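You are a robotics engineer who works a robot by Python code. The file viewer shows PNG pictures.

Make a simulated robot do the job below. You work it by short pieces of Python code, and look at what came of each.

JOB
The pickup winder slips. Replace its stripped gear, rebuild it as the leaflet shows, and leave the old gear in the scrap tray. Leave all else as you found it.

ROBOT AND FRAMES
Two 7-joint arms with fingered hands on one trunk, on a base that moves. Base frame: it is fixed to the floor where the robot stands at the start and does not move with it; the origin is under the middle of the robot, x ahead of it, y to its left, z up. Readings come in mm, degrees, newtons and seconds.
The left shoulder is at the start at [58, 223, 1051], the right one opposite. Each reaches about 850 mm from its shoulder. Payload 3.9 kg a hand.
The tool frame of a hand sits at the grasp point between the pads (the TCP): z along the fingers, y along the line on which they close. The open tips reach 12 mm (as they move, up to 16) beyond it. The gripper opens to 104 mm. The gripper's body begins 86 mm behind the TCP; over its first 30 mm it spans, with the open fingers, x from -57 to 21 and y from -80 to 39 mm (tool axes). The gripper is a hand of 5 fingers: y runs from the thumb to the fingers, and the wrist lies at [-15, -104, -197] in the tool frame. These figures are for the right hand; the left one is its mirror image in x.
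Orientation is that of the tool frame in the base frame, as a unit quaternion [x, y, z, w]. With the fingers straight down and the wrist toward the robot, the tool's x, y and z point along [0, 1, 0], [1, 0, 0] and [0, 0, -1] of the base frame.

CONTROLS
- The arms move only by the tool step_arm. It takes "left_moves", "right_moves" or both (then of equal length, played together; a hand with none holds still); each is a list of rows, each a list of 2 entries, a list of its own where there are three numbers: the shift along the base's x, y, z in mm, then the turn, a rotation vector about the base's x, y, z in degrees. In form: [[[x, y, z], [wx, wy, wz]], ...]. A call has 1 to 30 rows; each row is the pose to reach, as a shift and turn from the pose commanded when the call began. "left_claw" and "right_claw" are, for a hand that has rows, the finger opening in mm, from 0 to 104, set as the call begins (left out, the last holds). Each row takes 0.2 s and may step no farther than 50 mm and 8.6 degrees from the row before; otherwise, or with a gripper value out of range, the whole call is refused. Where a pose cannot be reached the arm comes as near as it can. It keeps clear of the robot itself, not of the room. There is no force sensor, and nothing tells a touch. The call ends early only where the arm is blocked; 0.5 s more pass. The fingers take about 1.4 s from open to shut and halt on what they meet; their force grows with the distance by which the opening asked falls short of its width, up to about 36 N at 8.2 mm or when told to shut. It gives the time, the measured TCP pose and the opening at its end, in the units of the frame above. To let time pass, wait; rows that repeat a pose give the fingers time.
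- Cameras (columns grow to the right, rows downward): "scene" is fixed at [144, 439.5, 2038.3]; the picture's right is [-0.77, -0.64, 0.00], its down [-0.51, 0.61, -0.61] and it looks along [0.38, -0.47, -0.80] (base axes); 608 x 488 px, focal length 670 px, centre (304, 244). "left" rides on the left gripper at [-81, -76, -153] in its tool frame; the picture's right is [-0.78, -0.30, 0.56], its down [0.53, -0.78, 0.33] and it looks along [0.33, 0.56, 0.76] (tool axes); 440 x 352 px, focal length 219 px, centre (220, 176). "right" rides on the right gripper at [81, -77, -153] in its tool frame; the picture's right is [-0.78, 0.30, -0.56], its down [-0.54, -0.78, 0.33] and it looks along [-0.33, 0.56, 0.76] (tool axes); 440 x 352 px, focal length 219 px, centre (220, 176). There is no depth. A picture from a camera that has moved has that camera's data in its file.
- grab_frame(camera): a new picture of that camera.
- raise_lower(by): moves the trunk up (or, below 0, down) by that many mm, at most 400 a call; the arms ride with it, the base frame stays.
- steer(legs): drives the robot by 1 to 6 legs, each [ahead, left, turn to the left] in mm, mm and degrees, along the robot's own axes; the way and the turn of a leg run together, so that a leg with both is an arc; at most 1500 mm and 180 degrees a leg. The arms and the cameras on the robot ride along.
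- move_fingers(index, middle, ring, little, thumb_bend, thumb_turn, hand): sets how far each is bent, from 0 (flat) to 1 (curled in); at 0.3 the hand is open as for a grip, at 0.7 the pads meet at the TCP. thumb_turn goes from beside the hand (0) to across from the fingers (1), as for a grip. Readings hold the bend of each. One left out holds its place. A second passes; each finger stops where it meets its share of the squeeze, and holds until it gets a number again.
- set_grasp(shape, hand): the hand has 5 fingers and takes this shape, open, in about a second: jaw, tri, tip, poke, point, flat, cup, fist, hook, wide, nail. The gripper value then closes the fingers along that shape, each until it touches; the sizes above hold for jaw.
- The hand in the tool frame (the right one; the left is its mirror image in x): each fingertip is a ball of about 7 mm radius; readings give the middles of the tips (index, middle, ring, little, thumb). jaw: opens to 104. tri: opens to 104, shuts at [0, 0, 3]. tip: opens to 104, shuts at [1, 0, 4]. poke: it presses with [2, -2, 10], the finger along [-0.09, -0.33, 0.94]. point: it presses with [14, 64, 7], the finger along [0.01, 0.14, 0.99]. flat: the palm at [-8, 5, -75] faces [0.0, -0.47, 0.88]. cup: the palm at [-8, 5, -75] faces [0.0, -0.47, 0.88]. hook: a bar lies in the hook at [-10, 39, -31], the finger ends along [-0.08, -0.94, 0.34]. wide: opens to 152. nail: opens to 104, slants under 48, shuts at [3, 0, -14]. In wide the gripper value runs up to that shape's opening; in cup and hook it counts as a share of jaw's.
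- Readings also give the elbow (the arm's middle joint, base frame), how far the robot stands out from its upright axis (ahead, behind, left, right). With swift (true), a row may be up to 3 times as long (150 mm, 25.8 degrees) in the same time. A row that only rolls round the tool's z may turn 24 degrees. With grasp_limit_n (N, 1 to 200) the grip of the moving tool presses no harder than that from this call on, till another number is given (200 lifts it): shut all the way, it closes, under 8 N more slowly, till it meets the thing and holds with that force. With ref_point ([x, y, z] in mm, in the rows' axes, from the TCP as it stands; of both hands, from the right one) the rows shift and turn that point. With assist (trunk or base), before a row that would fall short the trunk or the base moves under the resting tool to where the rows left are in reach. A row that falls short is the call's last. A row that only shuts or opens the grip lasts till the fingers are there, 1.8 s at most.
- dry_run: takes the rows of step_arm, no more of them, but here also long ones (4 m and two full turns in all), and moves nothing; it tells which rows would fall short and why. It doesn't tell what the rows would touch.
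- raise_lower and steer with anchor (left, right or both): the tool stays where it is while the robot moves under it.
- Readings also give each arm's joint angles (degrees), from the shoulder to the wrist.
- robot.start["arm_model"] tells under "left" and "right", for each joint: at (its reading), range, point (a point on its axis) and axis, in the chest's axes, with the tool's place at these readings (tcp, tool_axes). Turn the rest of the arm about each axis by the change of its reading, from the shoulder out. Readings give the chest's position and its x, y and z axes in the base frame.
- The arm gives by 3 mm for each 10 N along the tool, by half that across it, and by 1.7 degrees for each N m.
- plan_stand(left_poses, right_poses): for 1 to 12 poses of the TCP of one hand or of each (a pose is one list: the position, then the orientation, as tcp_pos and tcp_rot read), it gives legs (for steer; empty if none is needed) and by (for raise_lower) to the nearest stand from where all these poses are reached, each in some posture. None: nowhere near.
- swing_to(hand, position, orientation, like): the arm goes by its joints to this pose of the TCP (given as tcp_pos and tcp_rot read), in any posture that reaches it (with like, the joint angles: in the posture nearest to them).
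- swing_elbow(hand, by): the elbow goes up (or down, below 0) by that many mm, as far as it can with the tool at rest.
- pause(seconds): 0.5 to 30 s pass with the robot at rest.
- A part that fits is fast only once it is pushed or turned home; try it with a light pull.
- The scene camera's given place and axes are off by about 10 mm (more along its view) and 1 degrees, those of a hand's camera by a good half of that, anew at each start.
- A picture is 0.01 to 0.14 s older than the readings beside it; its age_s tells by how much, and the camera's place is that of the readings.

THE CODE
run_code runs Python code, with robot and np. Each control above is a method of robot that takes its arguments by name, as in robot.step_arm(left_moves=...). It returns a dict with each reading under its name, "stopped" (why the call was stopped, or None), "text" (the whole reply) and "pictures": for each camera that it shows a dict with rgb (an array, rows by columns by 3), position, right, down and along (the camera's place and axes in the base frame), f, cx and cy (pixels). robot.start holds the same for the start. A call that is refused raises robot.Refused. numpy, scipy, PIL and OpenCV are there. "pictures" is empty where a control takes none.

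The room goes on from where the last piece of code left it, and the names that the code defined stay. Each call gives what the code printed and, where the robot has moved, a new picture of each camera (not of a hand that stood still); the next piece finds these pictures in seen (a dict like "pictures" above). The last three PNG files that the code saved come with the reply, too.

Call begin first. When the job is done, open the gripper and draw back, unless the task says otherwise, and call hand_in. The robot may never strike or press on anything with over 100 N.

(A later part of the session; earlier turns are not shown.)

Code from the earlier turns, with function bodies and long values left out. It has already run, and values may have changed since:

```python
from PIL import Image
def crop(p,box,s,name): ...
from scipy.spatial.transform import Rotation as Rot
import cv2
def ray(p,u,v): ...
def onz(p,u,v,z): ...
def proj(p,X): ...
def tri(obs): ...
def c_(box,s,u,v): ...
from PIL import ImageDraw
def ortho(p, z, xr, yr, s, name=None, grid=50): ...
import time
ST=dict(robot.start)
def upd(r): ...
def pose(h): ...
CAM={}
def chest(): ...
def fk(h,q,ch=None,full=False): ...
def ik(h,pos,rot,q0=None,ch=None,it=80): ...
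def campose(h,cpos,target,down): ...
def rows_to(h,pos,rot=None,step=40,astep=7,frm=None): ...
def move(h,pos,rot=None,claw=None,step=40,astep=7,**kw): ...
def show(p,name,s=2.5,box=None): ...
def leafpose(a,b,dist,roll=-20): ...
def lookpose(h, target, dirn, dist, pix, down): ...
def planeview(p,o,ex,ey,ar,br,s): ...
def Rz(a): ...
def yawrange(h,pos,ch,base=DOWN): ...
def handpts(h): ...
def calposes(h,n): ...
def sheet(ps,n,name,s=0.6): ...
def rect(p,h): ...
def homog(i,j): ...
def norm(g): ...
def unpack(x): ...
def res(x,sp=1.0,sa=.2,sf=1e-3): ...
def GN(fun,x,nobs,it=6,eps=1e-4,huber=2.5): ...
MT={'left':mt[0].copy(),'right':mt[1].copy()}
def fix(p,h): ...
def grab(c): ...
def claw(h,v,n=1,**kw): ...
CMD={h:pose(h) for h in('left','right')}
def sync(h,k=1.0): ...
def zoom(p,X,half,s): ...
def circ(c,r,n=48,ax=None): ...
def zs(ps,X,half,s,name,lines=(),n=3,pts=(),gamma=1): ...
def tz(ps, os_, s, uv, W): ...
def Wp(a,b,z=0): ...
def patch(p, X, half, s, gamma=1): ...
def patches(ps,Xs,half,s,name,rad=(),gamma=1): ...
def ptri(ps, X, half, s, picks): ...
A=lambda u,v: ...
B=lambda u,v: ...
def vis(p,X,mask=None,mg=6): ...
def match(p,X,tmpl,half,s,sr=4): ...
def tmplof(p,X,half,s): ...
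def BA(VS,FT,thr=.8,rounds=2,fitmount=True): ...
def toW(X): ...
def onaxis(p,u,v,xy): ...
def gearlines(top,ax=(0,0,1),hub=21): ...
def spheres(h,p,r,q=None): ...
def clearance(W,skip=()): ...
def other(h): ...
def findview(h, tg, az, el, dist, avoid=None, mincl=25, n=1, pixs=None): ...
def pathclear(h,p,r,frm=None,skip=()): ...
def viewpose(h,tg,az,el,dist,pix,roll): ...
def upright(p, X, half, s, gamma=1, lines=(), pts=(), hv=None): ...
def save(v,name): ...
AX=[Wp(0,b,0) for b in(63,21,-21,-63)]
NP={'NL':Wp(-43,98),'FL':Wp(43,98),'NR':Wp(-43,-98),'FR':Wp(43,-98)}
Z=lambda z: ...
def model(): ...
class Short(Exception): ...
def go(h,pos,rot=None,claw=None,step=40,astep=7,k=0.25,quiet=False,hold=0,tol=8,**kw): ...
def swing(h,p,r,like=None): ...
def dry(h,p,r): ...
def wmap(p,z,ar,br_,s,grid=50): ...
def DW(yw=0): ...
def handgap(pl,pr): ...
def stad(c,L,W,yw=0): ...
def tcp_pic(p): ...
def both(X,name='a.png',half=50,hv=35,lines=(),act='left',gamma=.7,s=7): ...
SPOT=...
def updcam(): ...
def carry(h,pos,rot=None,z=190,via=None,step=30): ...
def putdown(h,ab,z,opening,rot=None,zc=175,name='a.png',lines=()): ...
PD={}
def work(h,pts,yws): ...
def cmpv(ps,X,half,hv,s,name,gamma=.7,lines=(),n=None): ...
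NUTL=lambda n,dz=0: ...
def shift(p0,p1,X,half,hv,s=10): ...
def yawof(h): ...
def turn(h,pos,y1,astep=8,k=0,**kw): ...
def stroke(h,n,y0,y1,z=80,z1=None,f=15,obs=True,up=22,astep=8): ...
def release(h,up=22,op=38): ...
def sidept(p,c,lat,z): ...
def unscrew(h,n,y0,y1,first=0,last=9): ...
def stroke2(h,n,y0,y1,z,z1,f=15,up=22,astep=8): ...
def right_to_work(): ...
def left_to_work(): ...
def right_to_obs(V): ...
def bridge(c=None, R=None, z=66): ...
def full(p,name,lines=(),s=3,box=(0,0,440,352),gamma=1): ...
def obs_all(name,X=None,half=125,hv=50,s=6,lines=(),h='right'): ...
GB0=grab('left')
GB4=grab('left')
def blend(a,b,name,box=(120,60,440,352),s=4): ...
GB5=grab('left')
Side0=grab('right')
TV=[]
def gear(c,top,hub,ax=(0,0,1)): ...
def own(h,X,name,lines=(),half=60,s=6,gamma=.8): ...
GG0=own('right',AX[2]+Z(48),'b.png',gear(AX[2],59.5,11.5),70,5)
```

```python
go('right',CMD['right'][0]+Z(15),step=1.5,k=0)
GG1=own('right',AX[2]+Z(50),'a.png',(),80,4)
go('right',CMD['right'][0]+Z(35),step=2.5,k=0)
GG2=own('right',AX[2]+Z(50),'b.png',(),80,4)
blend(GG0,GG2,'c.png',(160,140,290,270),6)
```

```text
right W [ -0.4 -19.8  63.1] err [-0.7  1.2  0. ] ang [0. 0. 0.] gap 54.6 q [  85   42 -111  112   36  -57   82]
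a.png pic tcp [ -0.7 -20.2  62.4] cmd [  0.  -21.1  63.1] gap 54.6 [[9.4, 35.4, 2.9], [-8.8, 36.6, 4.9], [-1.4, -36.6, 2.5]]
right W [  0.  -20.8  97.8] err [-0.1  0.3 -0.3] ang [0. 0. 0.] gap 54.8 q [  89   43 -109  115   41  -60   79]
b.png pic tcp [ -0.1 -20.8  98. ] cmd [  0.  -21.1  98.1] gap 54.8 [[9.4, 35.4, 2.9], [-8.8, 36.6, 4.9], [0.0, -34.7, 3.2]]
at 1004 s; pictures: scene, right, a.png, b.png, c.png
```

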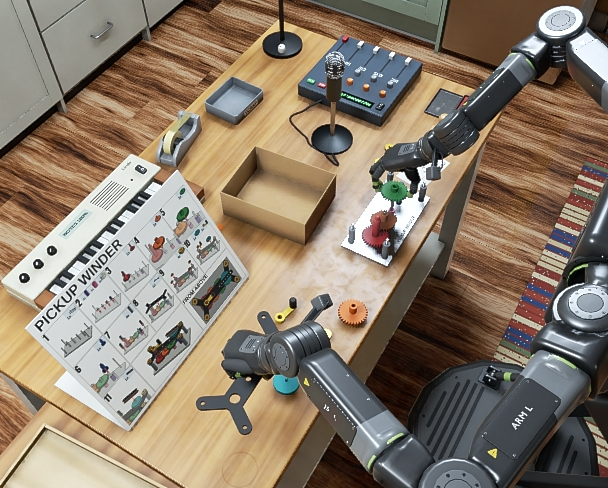

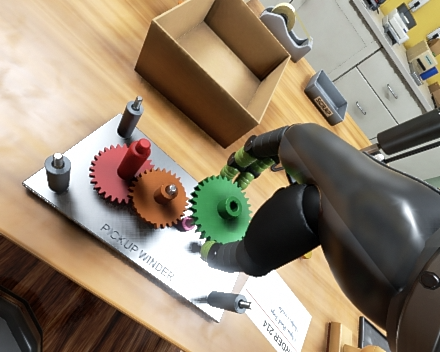

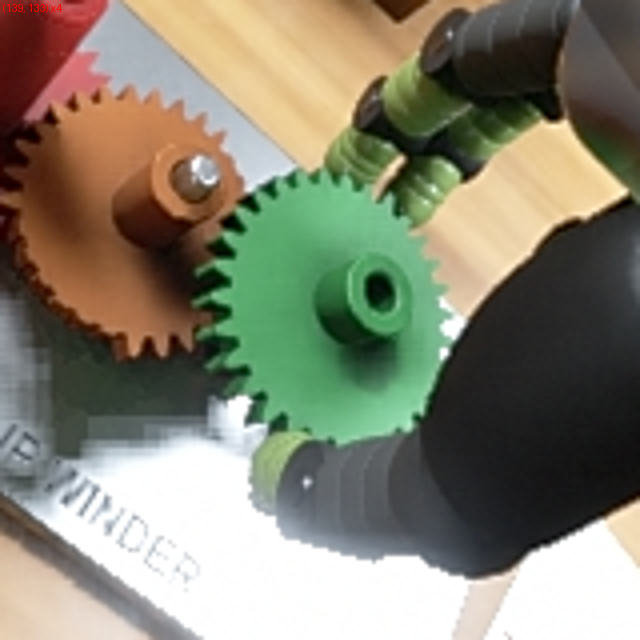

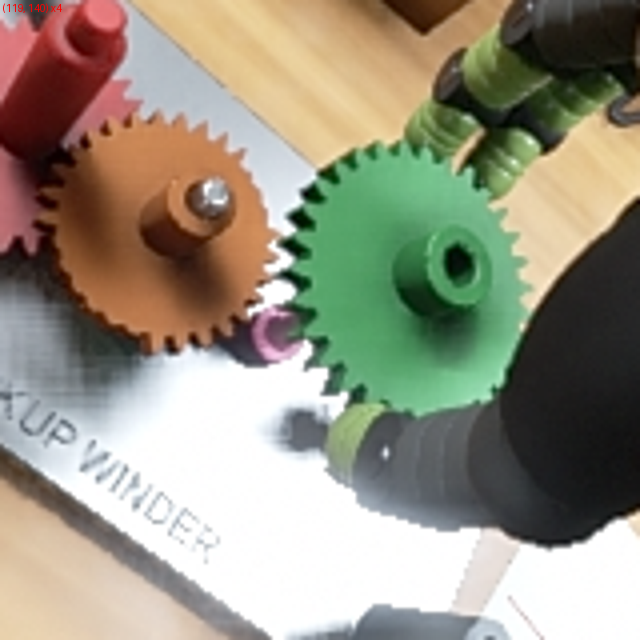

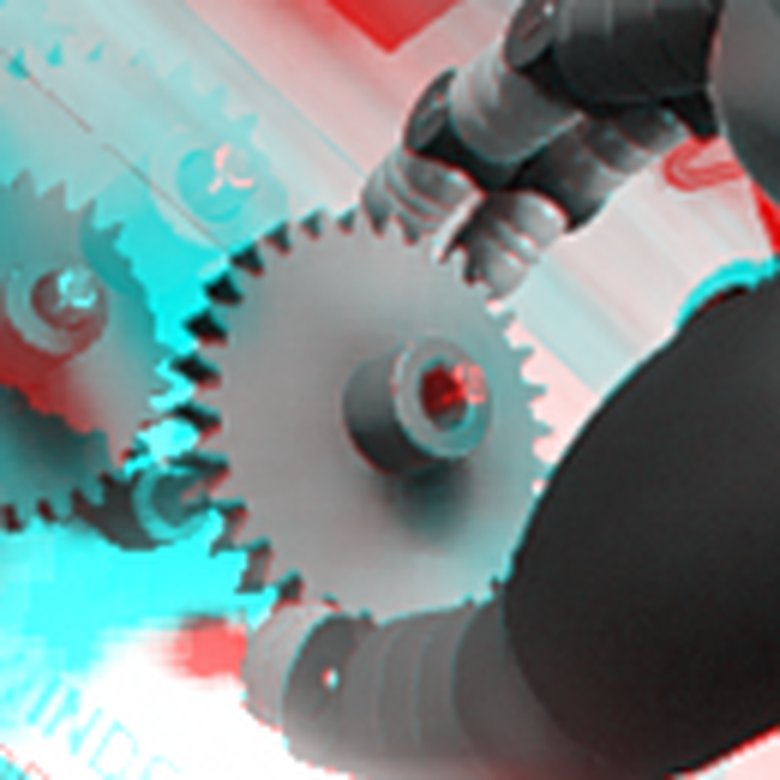

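```python
SPOT['green']=(-15,185);SPOT['old']=(80,235)
print(ik('right',Wp(*SPOT['green'],18),DW(10)),ik('right',Wp(*SPOT['old'],35),DW(20)),ik('right',Wp(-48,265,35),DW(30)),handgap(CMD['left'],(Wp(-48,265,140),DW(30))))
PD['green']=putdown('right',SPOT['green'],18.5,76,zc=140,lines=gear(Wp(*SPOT['green']),29.8,11.5))
```

```text
(array([ 59.4,   9.3, -88.1,  91.8,  22.7, -77.2,  76.9]), np.float64(4.25377196140055e-13), np.float64(2.2987765709343767e-14), np.float64(32.25641279408132)) (array([ 65.4,  -2.2, -84. ,  63.6,  34.6, -60. ,  54.3]), np.float64(4.1088788676691363e-13), np.float64(1.764091978204853e-14), np.float64(20.836748570731142)) (array([ 60.7,   1.6, -88.5,  88.7,  27.5, -70.1,  62. ]), np.float64(1.2710574864626038e-13), np.float64(3.2826642248427776e-14), np.float64(24.633473261764316)) 126.05158002739904
right W [-14.5 185.2  30. ] err [ 0.5  0.2 -0.5] ang [0.  0.1 0.1] gap 0.0 q [  79    6 -110   93   37  -68   95]
right W [-14.2 184.6  17.9] err [ 0.9 -0.3 -0.6] ang [ 0. -0. -0.] gap 0.0 q [  78    6 -111   92   36  -67   96]
[-15.3 184.7  17.5]
at 1012 s; pictures: scene, right, a.png
```

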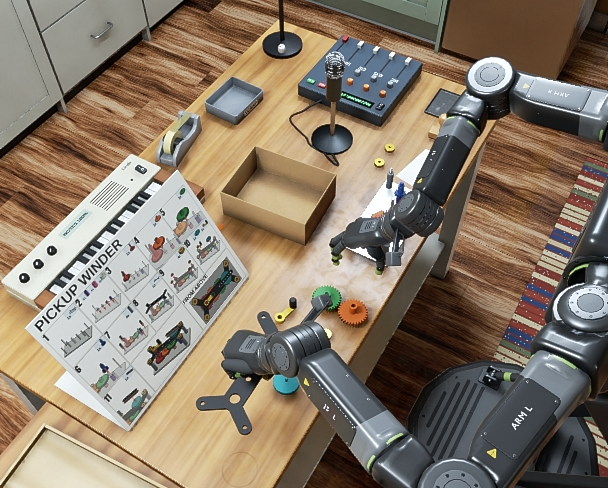

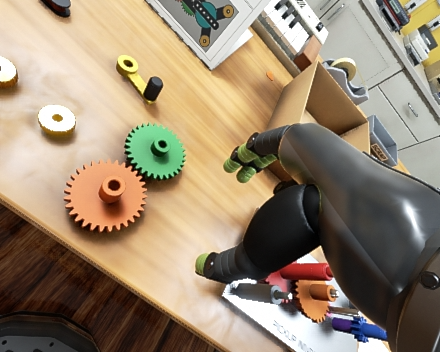

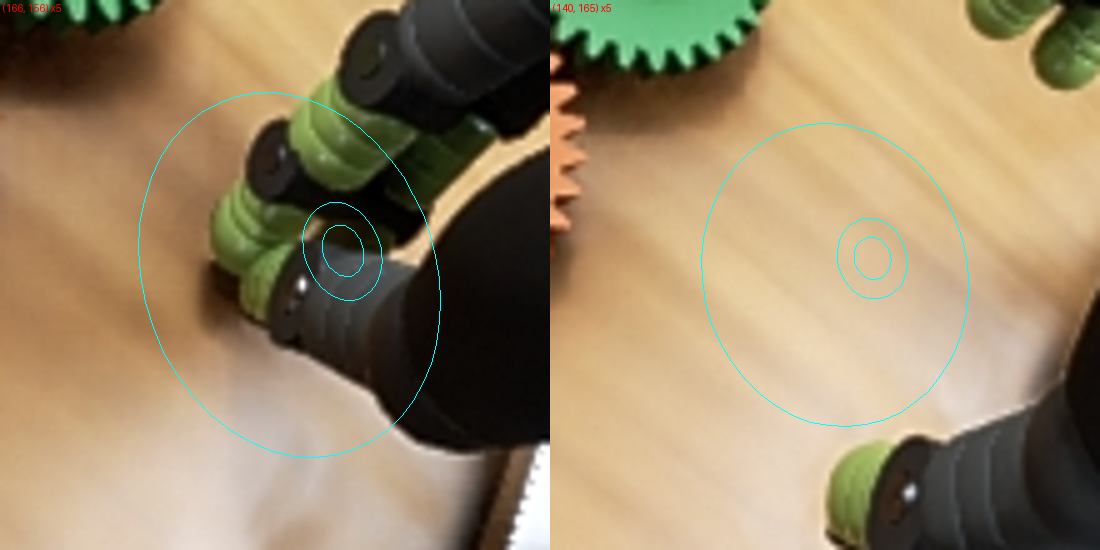

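```python
DV=[PD['green'][1]]
go('right',Wp(-15,185,110),quiet=True)
for a,b,z,yw in[(20,200,110,10),(10,225,105,45)]:
    go('right',Wp(a,b,z),DW(yw),claw=40,quiet=True);DV.append(grab('right'))
sheet([wmap(p,18.5,(-100,80),(190,330),3.6,10) for p in DV],3,'a.png',1)
sheet([wmap(p,30,(-100,80),(190,330),3.6,10) for p in DV],3,'b.png',1)
crop(grab('scene'),(230,160,440,410),5,'c.png')
```

```text
at 1015 s; pictures: scene, right, a.png, b.png, c.png
```

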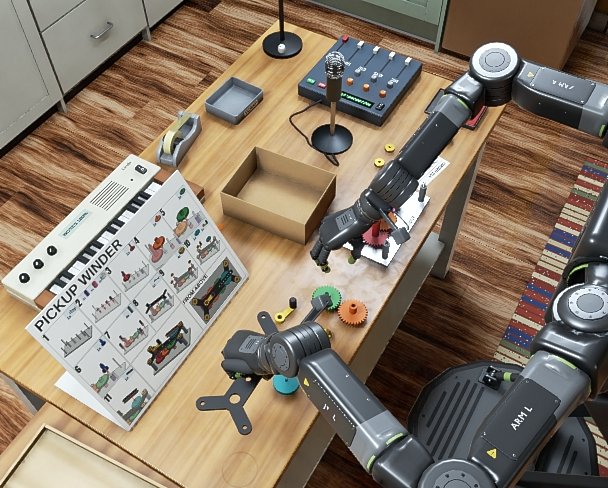

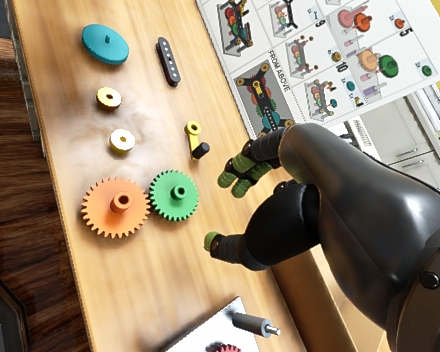

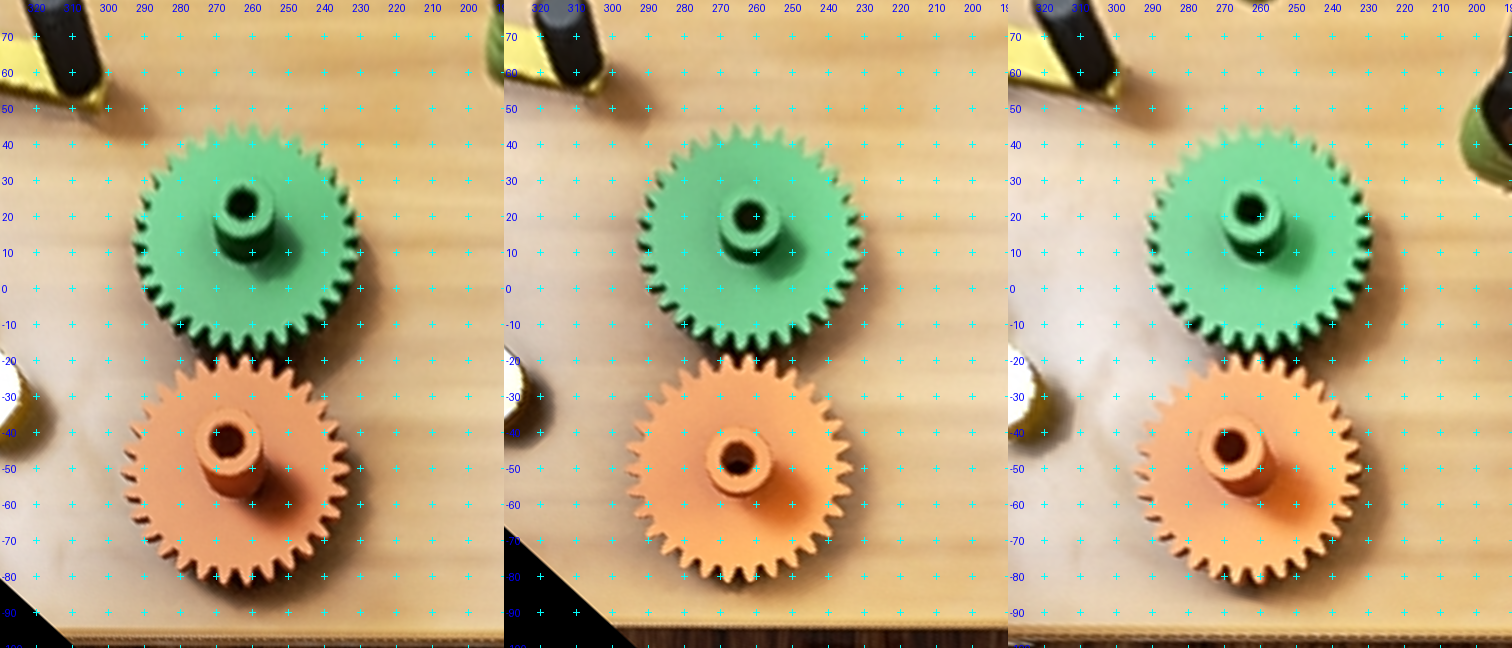

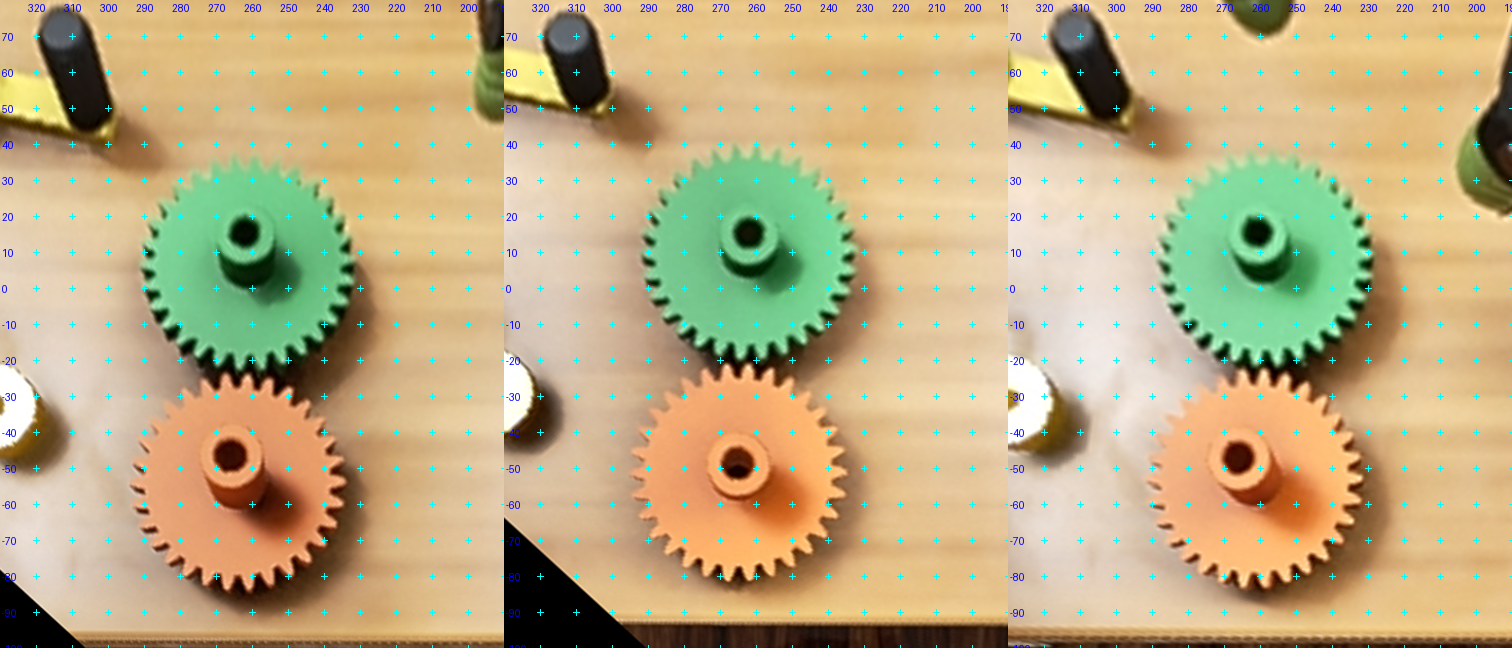

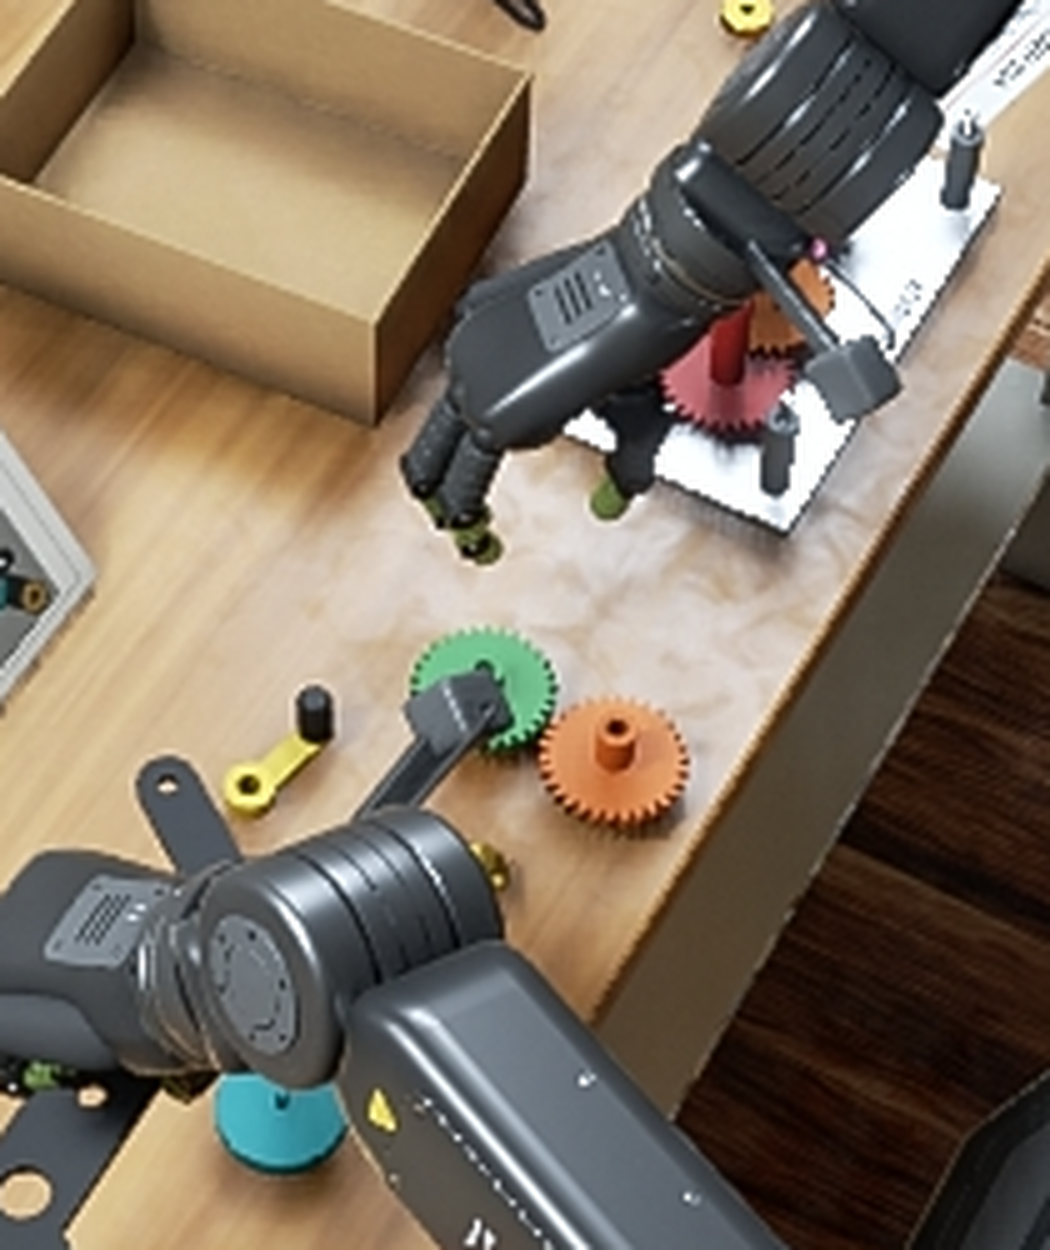

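```python
SPOT['green']=(15,261.3);SPOT['spare']=(-49.5,264.3);SPOT['old']=(-15,180)
carry('right',AX[1]+Z(100),DW(0),z=140)
claw('right',34,1)
own('right',AX[1]+Z(50),'a.png',gear(AX[1],59.5,21.5),60,5)
go('right',AX[1]+Z(54)-DW(0).apply([0,1,0]),step=8)
claw('right',0,2,grasp_limit_n=12)
GO0=own('right',AX[1]+Z(50),'b.png',gear(AX[1],59.5,21.5),60,5)
go('right',CMD['right'][0]+Z(14),step=1.5,k=0)
GO1=own('right',AX[1]+Z(50),'c.png',(),80,4)
```

```text
right W [ 0.6 21.4 99.5] err [ 0.5  0.5 -0.5] ang [-0.1 -0.2  0.2] gap 38.3 q [  88   33 -108  113   40  -71   94]
a.png pic tcp [-0.3 21.2 99.9] cmd [ 0.1 21.1 99.9] gap 34.2 [[8.7, 23.7, 3.3], [-7.9, 23.5, 3.3], [-0.3, -23.6, 3.0]]
right W [-1.4 19.9 52.3] err [-0.2 -1.2 -1.7] ang [-0.1 -0.1  0.2] gap 34.5 q [  84   32 -111  110   35  -68   96]
b.png pic tcp [-1.5 20.6 55.2] cmd [-1.1 20.7 53.6] gap 10.1 [[9.4, 11.0, 3.6], [-8.8, 10.6, 3.0], [-0.4, -11.5, 3.4]]
right W [-2.3 21.  67.7] err [-1.3  0.1  0.1] ang [-0.  -0.3  0.1] gap 9.1 q [  85   32 -110  111   36  -70   96]
c.png pic tcp [-1.7 21.6 68.2] cmd [-1.1 20.7 67.6] gap 9.1 [[9.4, 11.0, 3.6], [-8.7, 9.9, 2.5], [0.2, -12.1, 2.8]]
at 1026 s; pictures: scene, right, a.png, b.png, c.png
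```

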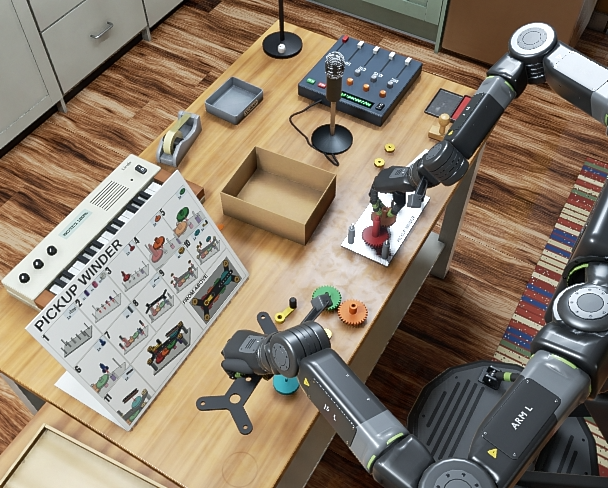

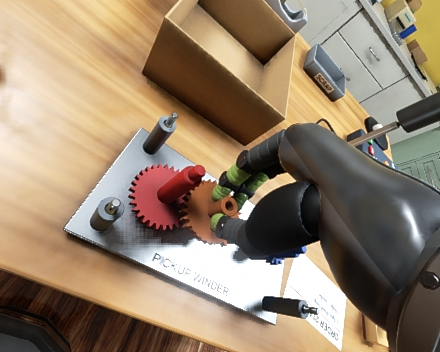

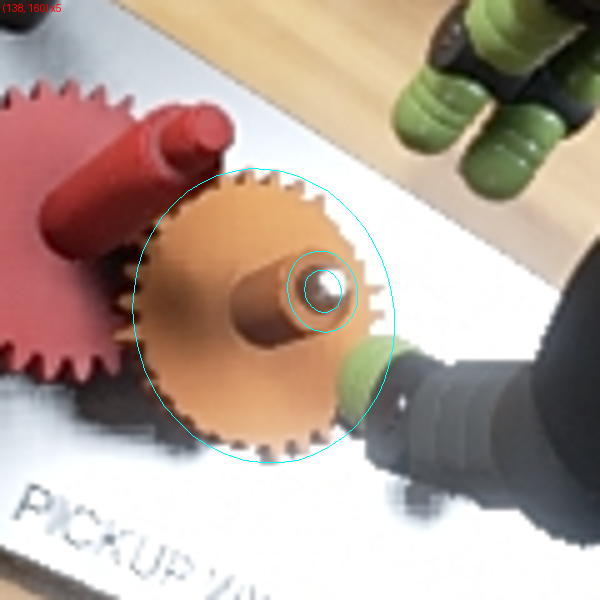

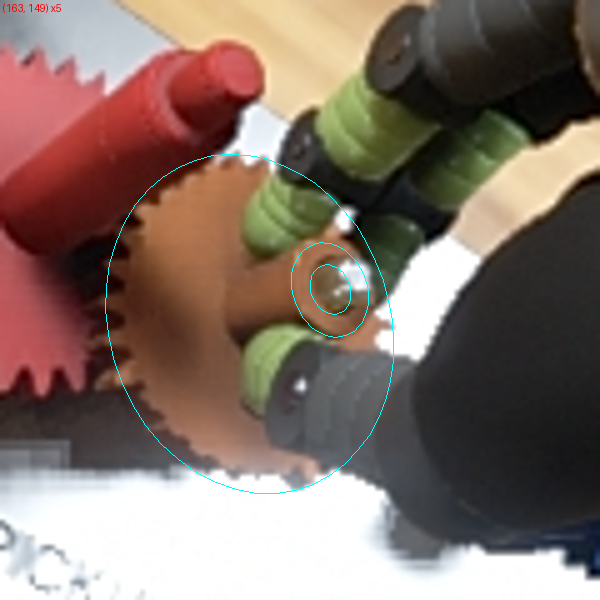

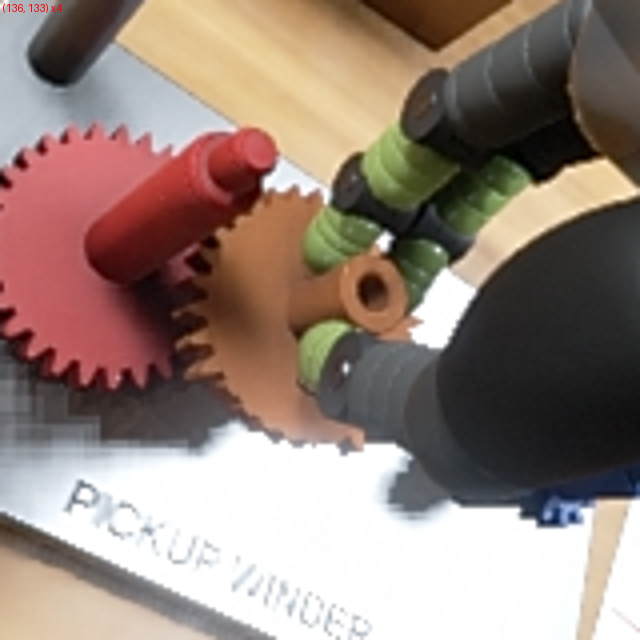

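```python
go('right',CMD['right'][0]+Z(42),step=2.5,k=0)
GO2=grab('right');blend(GO0,GO2,'b.png',(160,140,290,270),5)
go('right',AX[1]+Z(145),step=8,k=0)
go('right',Wp(*SPOT['old'],145),step=15)
assert ST['right_finger_gap']>4
go('right',Wp(*SPOT['old'],46),step=12)
go('right',Wp(*SPOT['old'],34),step=3,k=0)
p1=grab('right');claw('right',36,2)
go('right',Wp(*SPOT['old'],90),step=10,quiet=True);p2=grab('right')
zs([p1,p2],Wp(*SPOT['old'],20),60,5,'a.png',gear(Wp(*SPOT['old']),40,21.5))
```

```text
right W [ -1.7  21.  108.7] err [-0.7  0.2 -0.9] ang [-0.  -0.1  0.1] gap 8.3 q [  90   33 -108  114   42  -72   93]
right W [  0.8  22.1 145.4] err [0.6 1.2 0.4] ang [-0.  -0.1  0.1] gap 8.3 q [  93   34 -106  115   47  -74   91]
right W [-14.8 180.2 146. ] err [0.2 0.3 1. ] ang [-0.2 -0.1  0.1] gap 8.3 q [  91    7 -102  100   50  -83  100]
right W [-15.4 179.9  45.6] err [-0.4 -0.1 -0.4] ang [ 0.  -0.1  0. ] gap 8.3 q [  82    4 -110   94   40  -76  104]
right W [-14.8 180.2  36. ] err [0.2 0.3 2. ] ang [ 0.  -0.2  0. ] gap 8.3 q [  80    4 -110   93   39  -75  104]
at 1041 s; pictures: scene, right, b.png, a.png
```

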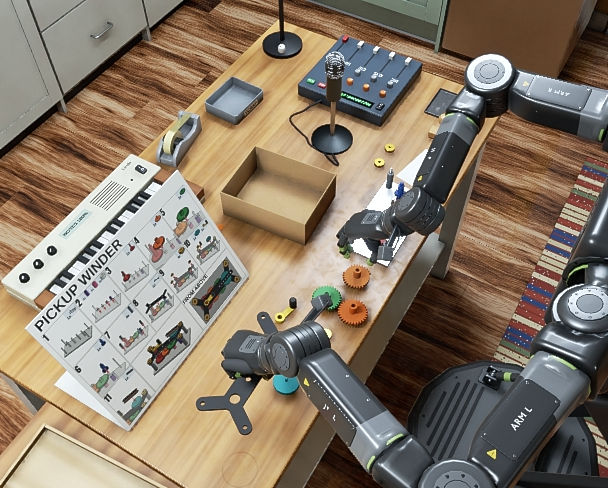

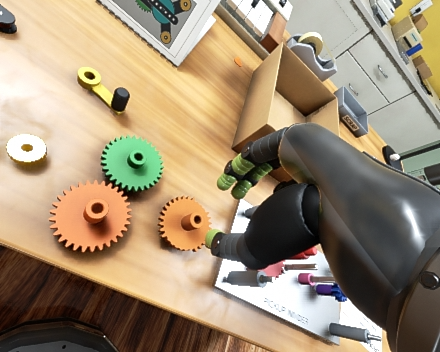

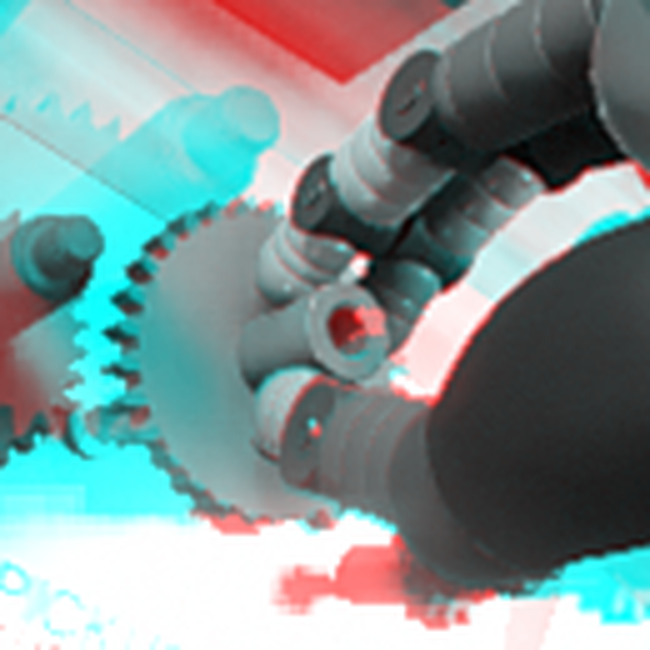

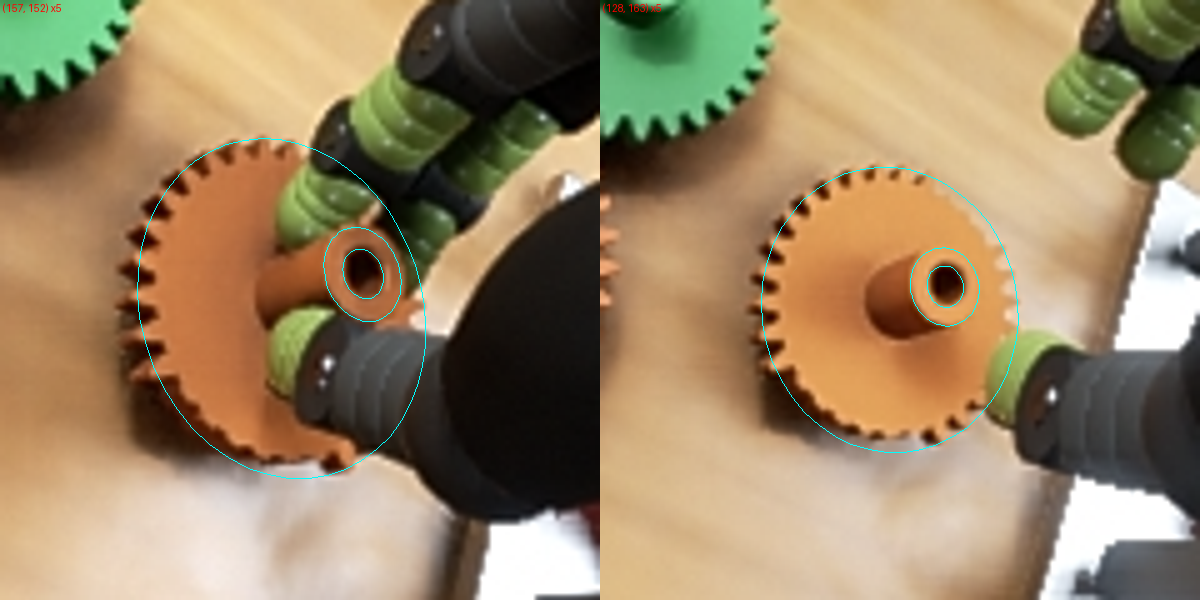

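```python
go('right',Wp(*SPOT['spare'],90),DW(0),claw=34,step=20)
own('right',Wp(*SPOT['spare'],25),'a.png',gear(Wp(*SPOT['spare']),40,21.5),55,5)
go('right',Wp(*SPOT['spare'],34.3)-DW(0).apply([0,1,0]),step=8)
claw('right',0,2,grasp_limit_n=12)
GN0=own('right',Wp(*SPOT['spare'],25),'b.png',gear(Wp(*SPOT['spare']),40,21.5),55,5)
go('right',CMD['right'][0]+Z(30),step=4,k=0)
GN1=grab('right');blend(GO2,GN1,'c.png',(160,140,290,270),5)
```

```text
right W [-51.3 266.2  91. ] err [-2.1  1.6  1. ] ang [0.1 0.1 0.2] gap 33.1 q [ 76  -7 -97  88  38 -89  99]
a.png pic tcp [-50.8 265.1  90.3] cmd [-49.9 264.8  90.2] gap 33.1 [[7.3, 23.1, 4.0], [-9.1, 23.9, 4.7], [0.2, -25.0, 2.5]]
right W [-50.7 263.7  33.3] err [-0.1 -0.7 -1. ] ang [0.1 0.1 0.2] gap 33.1 q [ 63  -7 -94  84  25 -88  93]
b.png pic tcp [-51.1 265.   33.9] cmd [-50.6 264.1  34. ] gap 6.8 [[9.4, 9.7, 4.0], [-9.5, 9.3, 4.2], [-0.5, -14.5, 3.0]]
right W [-50.8 263.8  64. ] err [-0.2 -0.4 -0. ] ang [0.  0.  0.2] gap 5.5 q [ 65  -6 -91  86  27 -91  92]
at 1047 s; pictures: scene, right, a.png, b.png, c.png
```

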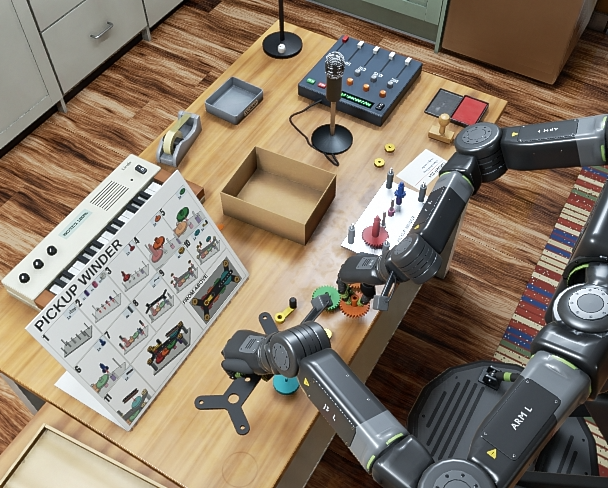

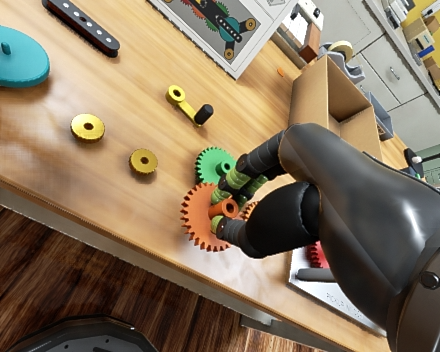

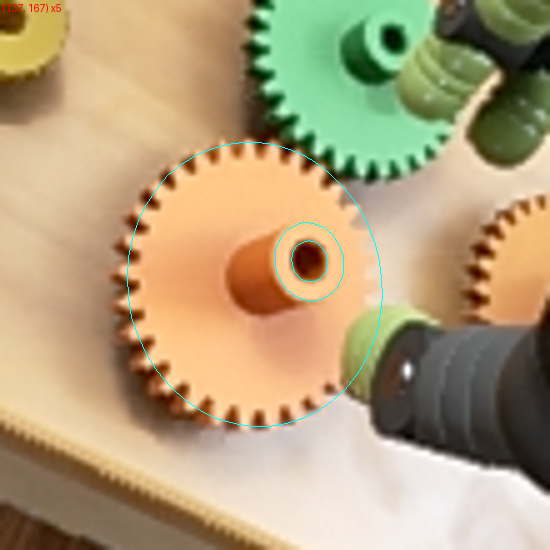

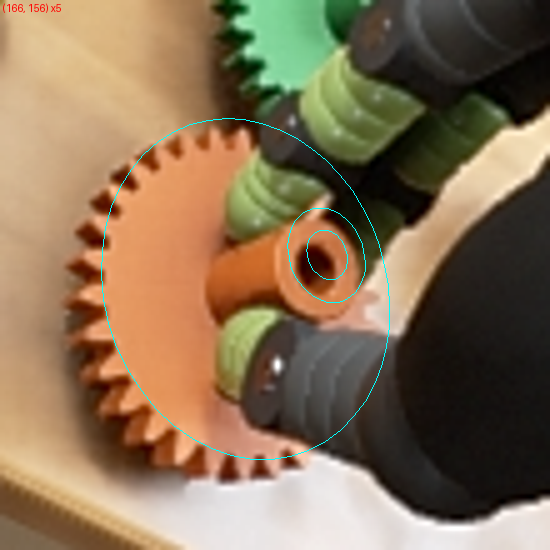

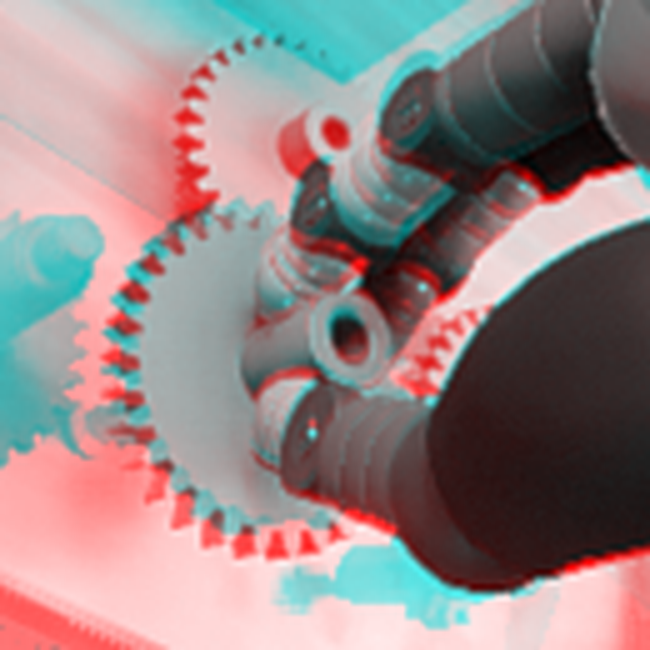

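```python
from scipy.ndimage import map_coordinates
from scipy.optimize import minimize
def samp(img,uv): return np.stack([map_coordinates(img[...,c],[uv[:,1]-.5,uv[:,0]-.5],order=1,mode='nearest') for c in range(img.shape[2])],1)
# tooth count and radii from a near-top view of the spare on the desk
p=DV[1];c0=Wp(-49.5,264.3,18.5);th=np.linspace(0,2*np.pi,720,endpoint=False)
img=p['rgb'].astype(float)
pol=np.array([samp(img,proj(p,c0+np.c_[r*np.cos(th),r*np.sin(th),0*th])) for r in np.arange(24,35,.125)])
Image.fromarray(cv2.resize(pol.astype(np.uint8),None,fx=2,fy=2)).save('a.png')
sp=np.abs(np.fft.rfft(pol[40,:,2]));print(np.argsort(-sp[10:60])[:3]+10)
def toolview(p):
    # camera expressed in the tool frame (noise-free)
    h=p['hand'];Rc=CAM[h][1];M=(Rc*Rot.from_rotvec(MT[h][3:],degrees=True)).as_matrix()
    return {**p,'position':CAM[h][0]+Rc.apply(MT[h][:3]),'right':M[:,0],'down':M[:,1],'along':M[:,2]}
updcam()
full(toolview(GN1),'b.png',(),10,(170,170,260,260));full(toolview(GO2),'c.png',(),10,(170,170,260,260))
```

```text
[30 29 31]
left 74 [ -81.5  -76.8 -151.9] [1.  0.8 0.8]
right 97 [  80.9  -76.2 -153.8] [0.8 1.1 0.9]
at 1047 s; pictures: a.png, b.png, c.png
```

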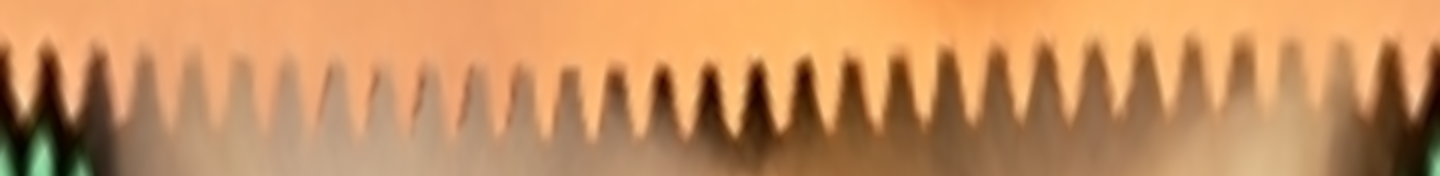

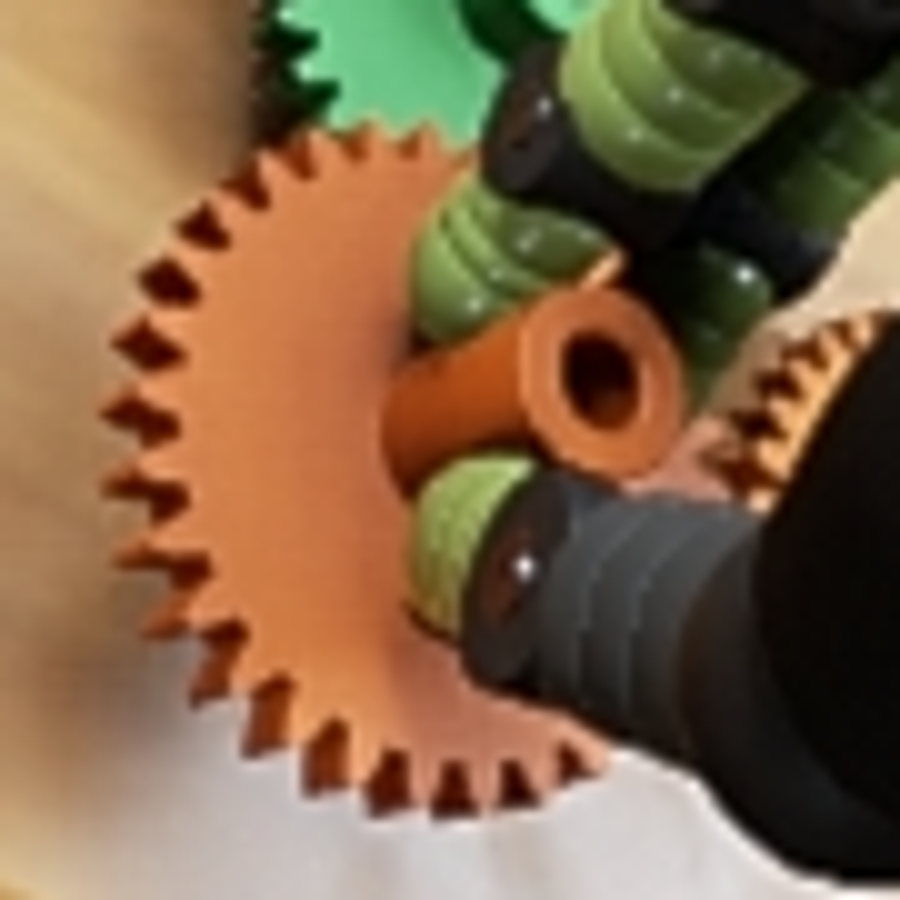

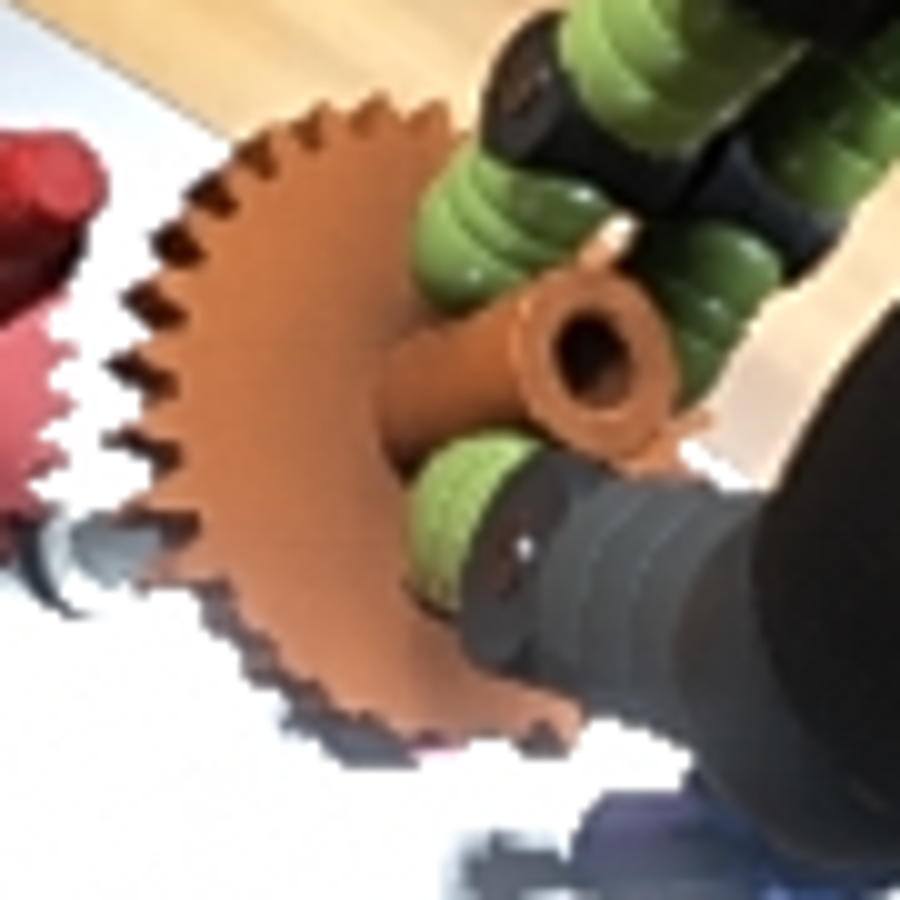

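```python
def gearcurves(hub,phi):
    P_=[];N_=[];Wt=[]
    for k in range(30):
        a=phi+k*2*np.pi/30;er=np.array([np.cos(a),np.sin(a)]);et=np.array([-np.sin(a),np.cos(a)])
        for s in(-1,1):
            for t in(.25,.5,.75):
                P_.append(np.r_[er*(27.5+4.3*t)+et*s*(2.1-1.6*t),hub]);n=et*s*4.3+er*1.6;N_.append(np.r_[n/np.linalg.norm(n),0]);Wt.append(1)
        a+=np.pi/30;er=np.array([np.cos(a),np.sin(a)]);P_.append(np.r_[er*27.5,hub]);N_.append(np.r_[er,0]);Wt.append(2)
    for r,z,sg,w in[(4.15,0,-1,2.),(8,0,1,2.),(8,hub,-1,1.)]:
        for a in np.linspace(0,2*np.pi,32,endpoint=False):
            er=np.array([np.cos(a),np.sin(a)]);P_.append(np.r_[er*r,z]);N_.append(np.r_[er*sg,0]);Wt.append(w)
    return np.array(P_),np.array(N_),np.array(Wt)
def fitgear(p,hub,x0,kind='orange',tool=True):
    # x: hub-top centre (tool frame), tilt about x,y (deg), phase ; z axis points down (tool z)
    v=toolview(p) if tool else p;img=p['rgb'].astype(float)
    def sc_(x):
        P_,N_,Wt=gearcurves(hub,x[5]/30);R=Rot.from_rotvec([x[3],x[4],0],degrees=True)
        a=samp(img,proj(v,x[:3]+R.apply(P_-N_*.55)));b=samp(img,proj(v,x[:3]+R.apply(P_+N_*.55)))
        if kind=='orange': ok=np.clip((a[:,0]-a[:,1]-20)/20,0,1)*np.clip((a[:,0]-80)/40,0,1)
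        else: ok=np.clip((a[:,1]-a[:,0]-20)/20,0,1)*np.clip((a[:,2]-a[:,0]+5)/15,0,1)*np.clip((a[:,1]-60)/40,0,1)
        return -(Wt*ok*np.sqrt(np.linalg.norm(a-b,axis=1)+4)).sum()
    best=[]
    for ph in np.arange(0,6.28,.8):
        for dy in(-1,1):
            x=np.r_[x0,ph];x[1]+=dy
            r=minimize(sc_,x,method='Nelder-Mead',options=dict(initial_simplex=np.vstack([x,x+np.diag([1,1,1,2,2,.6])]),maxfev=260));best.append((r.fun,r.x))
    best.sort(key=lambda t:t[0]);x=best[0][1]
    for _ in range(3):
        r=minimize(sc_,x,method='Nelder-Mead',options=dict(initial_simplex=np.vstack([x,x+np.diag([.5,.5,.8,1.5,1.5,.3])]),maxfev=500));x=r.x
    R=Rot.from_rotvec([x[3],x[4],0],degrees=True);bot=x[:3]+R.apply([0,0,hub+18])
    print('fit',x,round(r.fun),'bottom',bot,[round(b[0]) for b in best[:4]])
    P_,N_,Wt=gearcurves(hub,x[5]/30);uv=proj(v,x[:3]+R.apply(P_))
    im=Image.fromarray(p['rgb']).crop((165,165,275,265)).resize((770,700),Image.BICUBIC);d=ImageDraw.Draw(im)
    for u,w in (uv-165)*7: d.ellipse([u-1,w-1,u+1,w+1],fill='cyan')
    return x,bot,np.array(im)
t=time.time()
fo=fitgear(GO0,21.5,[0,1,-6,0,0]);fn=fitgear(GN1,21.5,[0,-1,-6,2,0]);print(time.time()-t)
sheet([fo[2],fn[2]],2,'a.png',1)
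```

```text
fit [-0.5  4.4 -0.8  1.9  0.4 -0.5] -1148 bottom [-0.3  3.1 38.7] [-1148, -1146, -1144, -1122]
fit [ 0.9 -0.  -6.7  3.6 -1.   2.5] -2998 bottom [ 0.2 -2.5 32.8] [-2998, -2998, -2998, -2998]
130.86254954338074
at 1047 s; pictures: a.png
```

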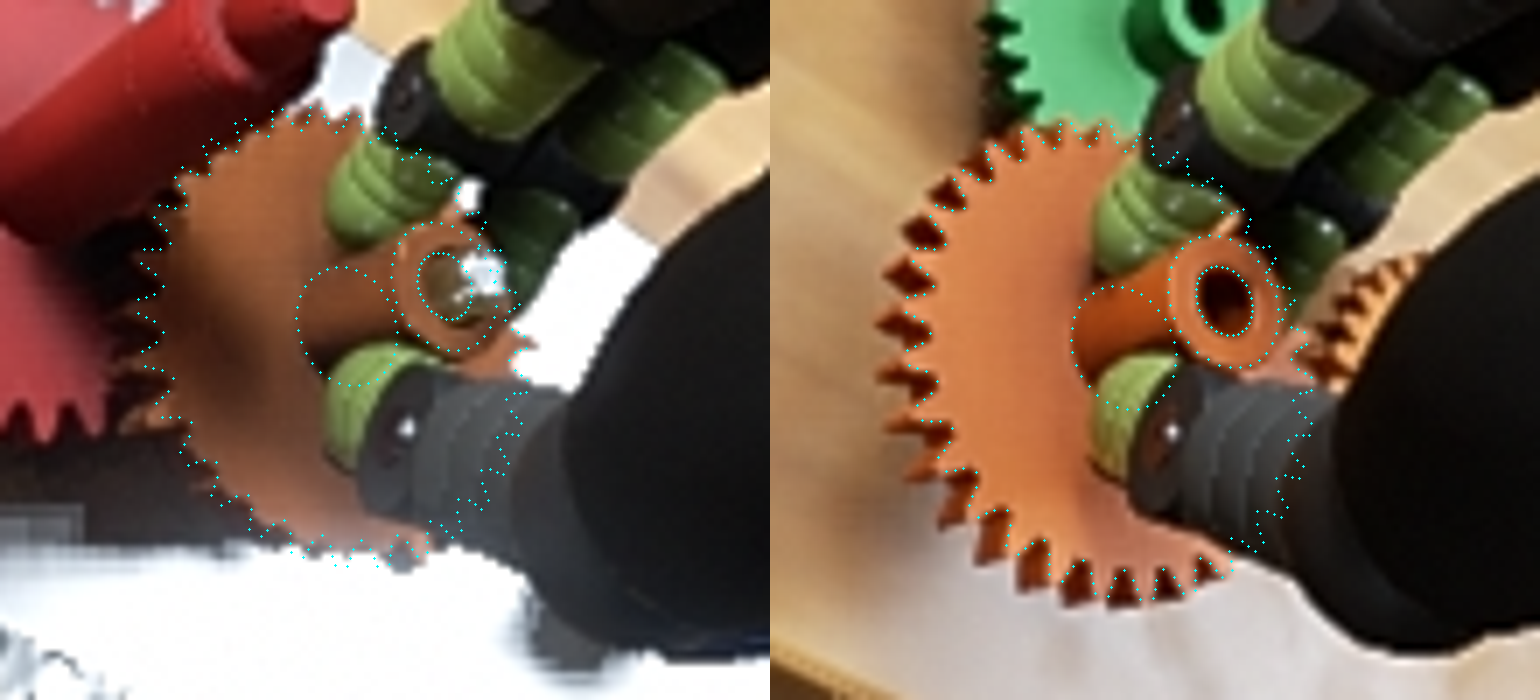

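```python
import functools
_gc=gearcurves
BASEC={}
def gearcurves(hub,phi):
    if hub not in BASEC: BASEC[hub]=_gc(hub,0.)
    P_,N_,Wt=BASEC[hub];c,s=np.cos(phi),np.sin(phi);M=np.array([[c,s,0],[-s,c,0],[0,0,1]])
    return P_@M,N_@M,Wt
def gearpose(x,bot,target,yw=0):
    R=DW(yw)*Rot.from_rotvec([x[3],x[4],0],degrees=True).inv();return target-R.apply(bot),R
go('right',Wp(-48,264,145),step=10,quiet=True)
go('right',Wp(0,21,145),step=15,quiet=True)
go('right',*gearpose(fn[0],fn[1],AX[1]+Z(100)),step=8)
go('right',*gearpose(fn[0],fn[1],AX[1]+Z(85)),step=5)
go('right',*gearpose(fn[0],fn[1],AX[1]+Z(73)),step=4)
GN2=grab('right');print(tcp_pic(GN2)[0]-CMD['right'][0])
fn=fitgear(GN2,21.5,fn[0][:5]);Image.fromarray(fn[2]).save('a.png')
full(GN2,'b.png',[circ(AX[1]+Z(20),7),circ(AX[1]+Z(66),3),circ(AX[0]+Z(94.4),4),circ(AX[0]+Z(28),31.8),circ(NP['NL']+Z(76.5),2.5),circ(NP['FL']+Z(76.5),2.5),circ(NP['NR']+Z(76.5),2.5)],4,(40,100,320,340))
```

```text
right W [ -0.   19.7 132.9] err [-0.4 -0.6  0. ] ang [ 0.1  0.4 -0.2] gap 5.5 q [ 73  37 -86 117  34 -83  82]
right W [ -0.4  19.5 117.8] err [-0.7 -0.9 -0.1] ang [ 0.1  0.4 -0.2] gap 5.5 q [ 72  36 -87 116  33 -81  83]
right W [  2.   20.7 105.6] err [ 1.4  0.7 -0.3] ang [-0.  -0.3 -0.1] gap 5.5 q [ 70  36 -88 115  30 -80  84]
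[-0.8  1.   1.1]
fit [ 1.2 -0.3 -7.2  3.5  0.1  1.6] -2827 bottom [ 1.3 -2.8 32.2] [-2827, -2827, -2826, -2826]
at 1057 s; pictures: scene, right, a.png, b.png
```

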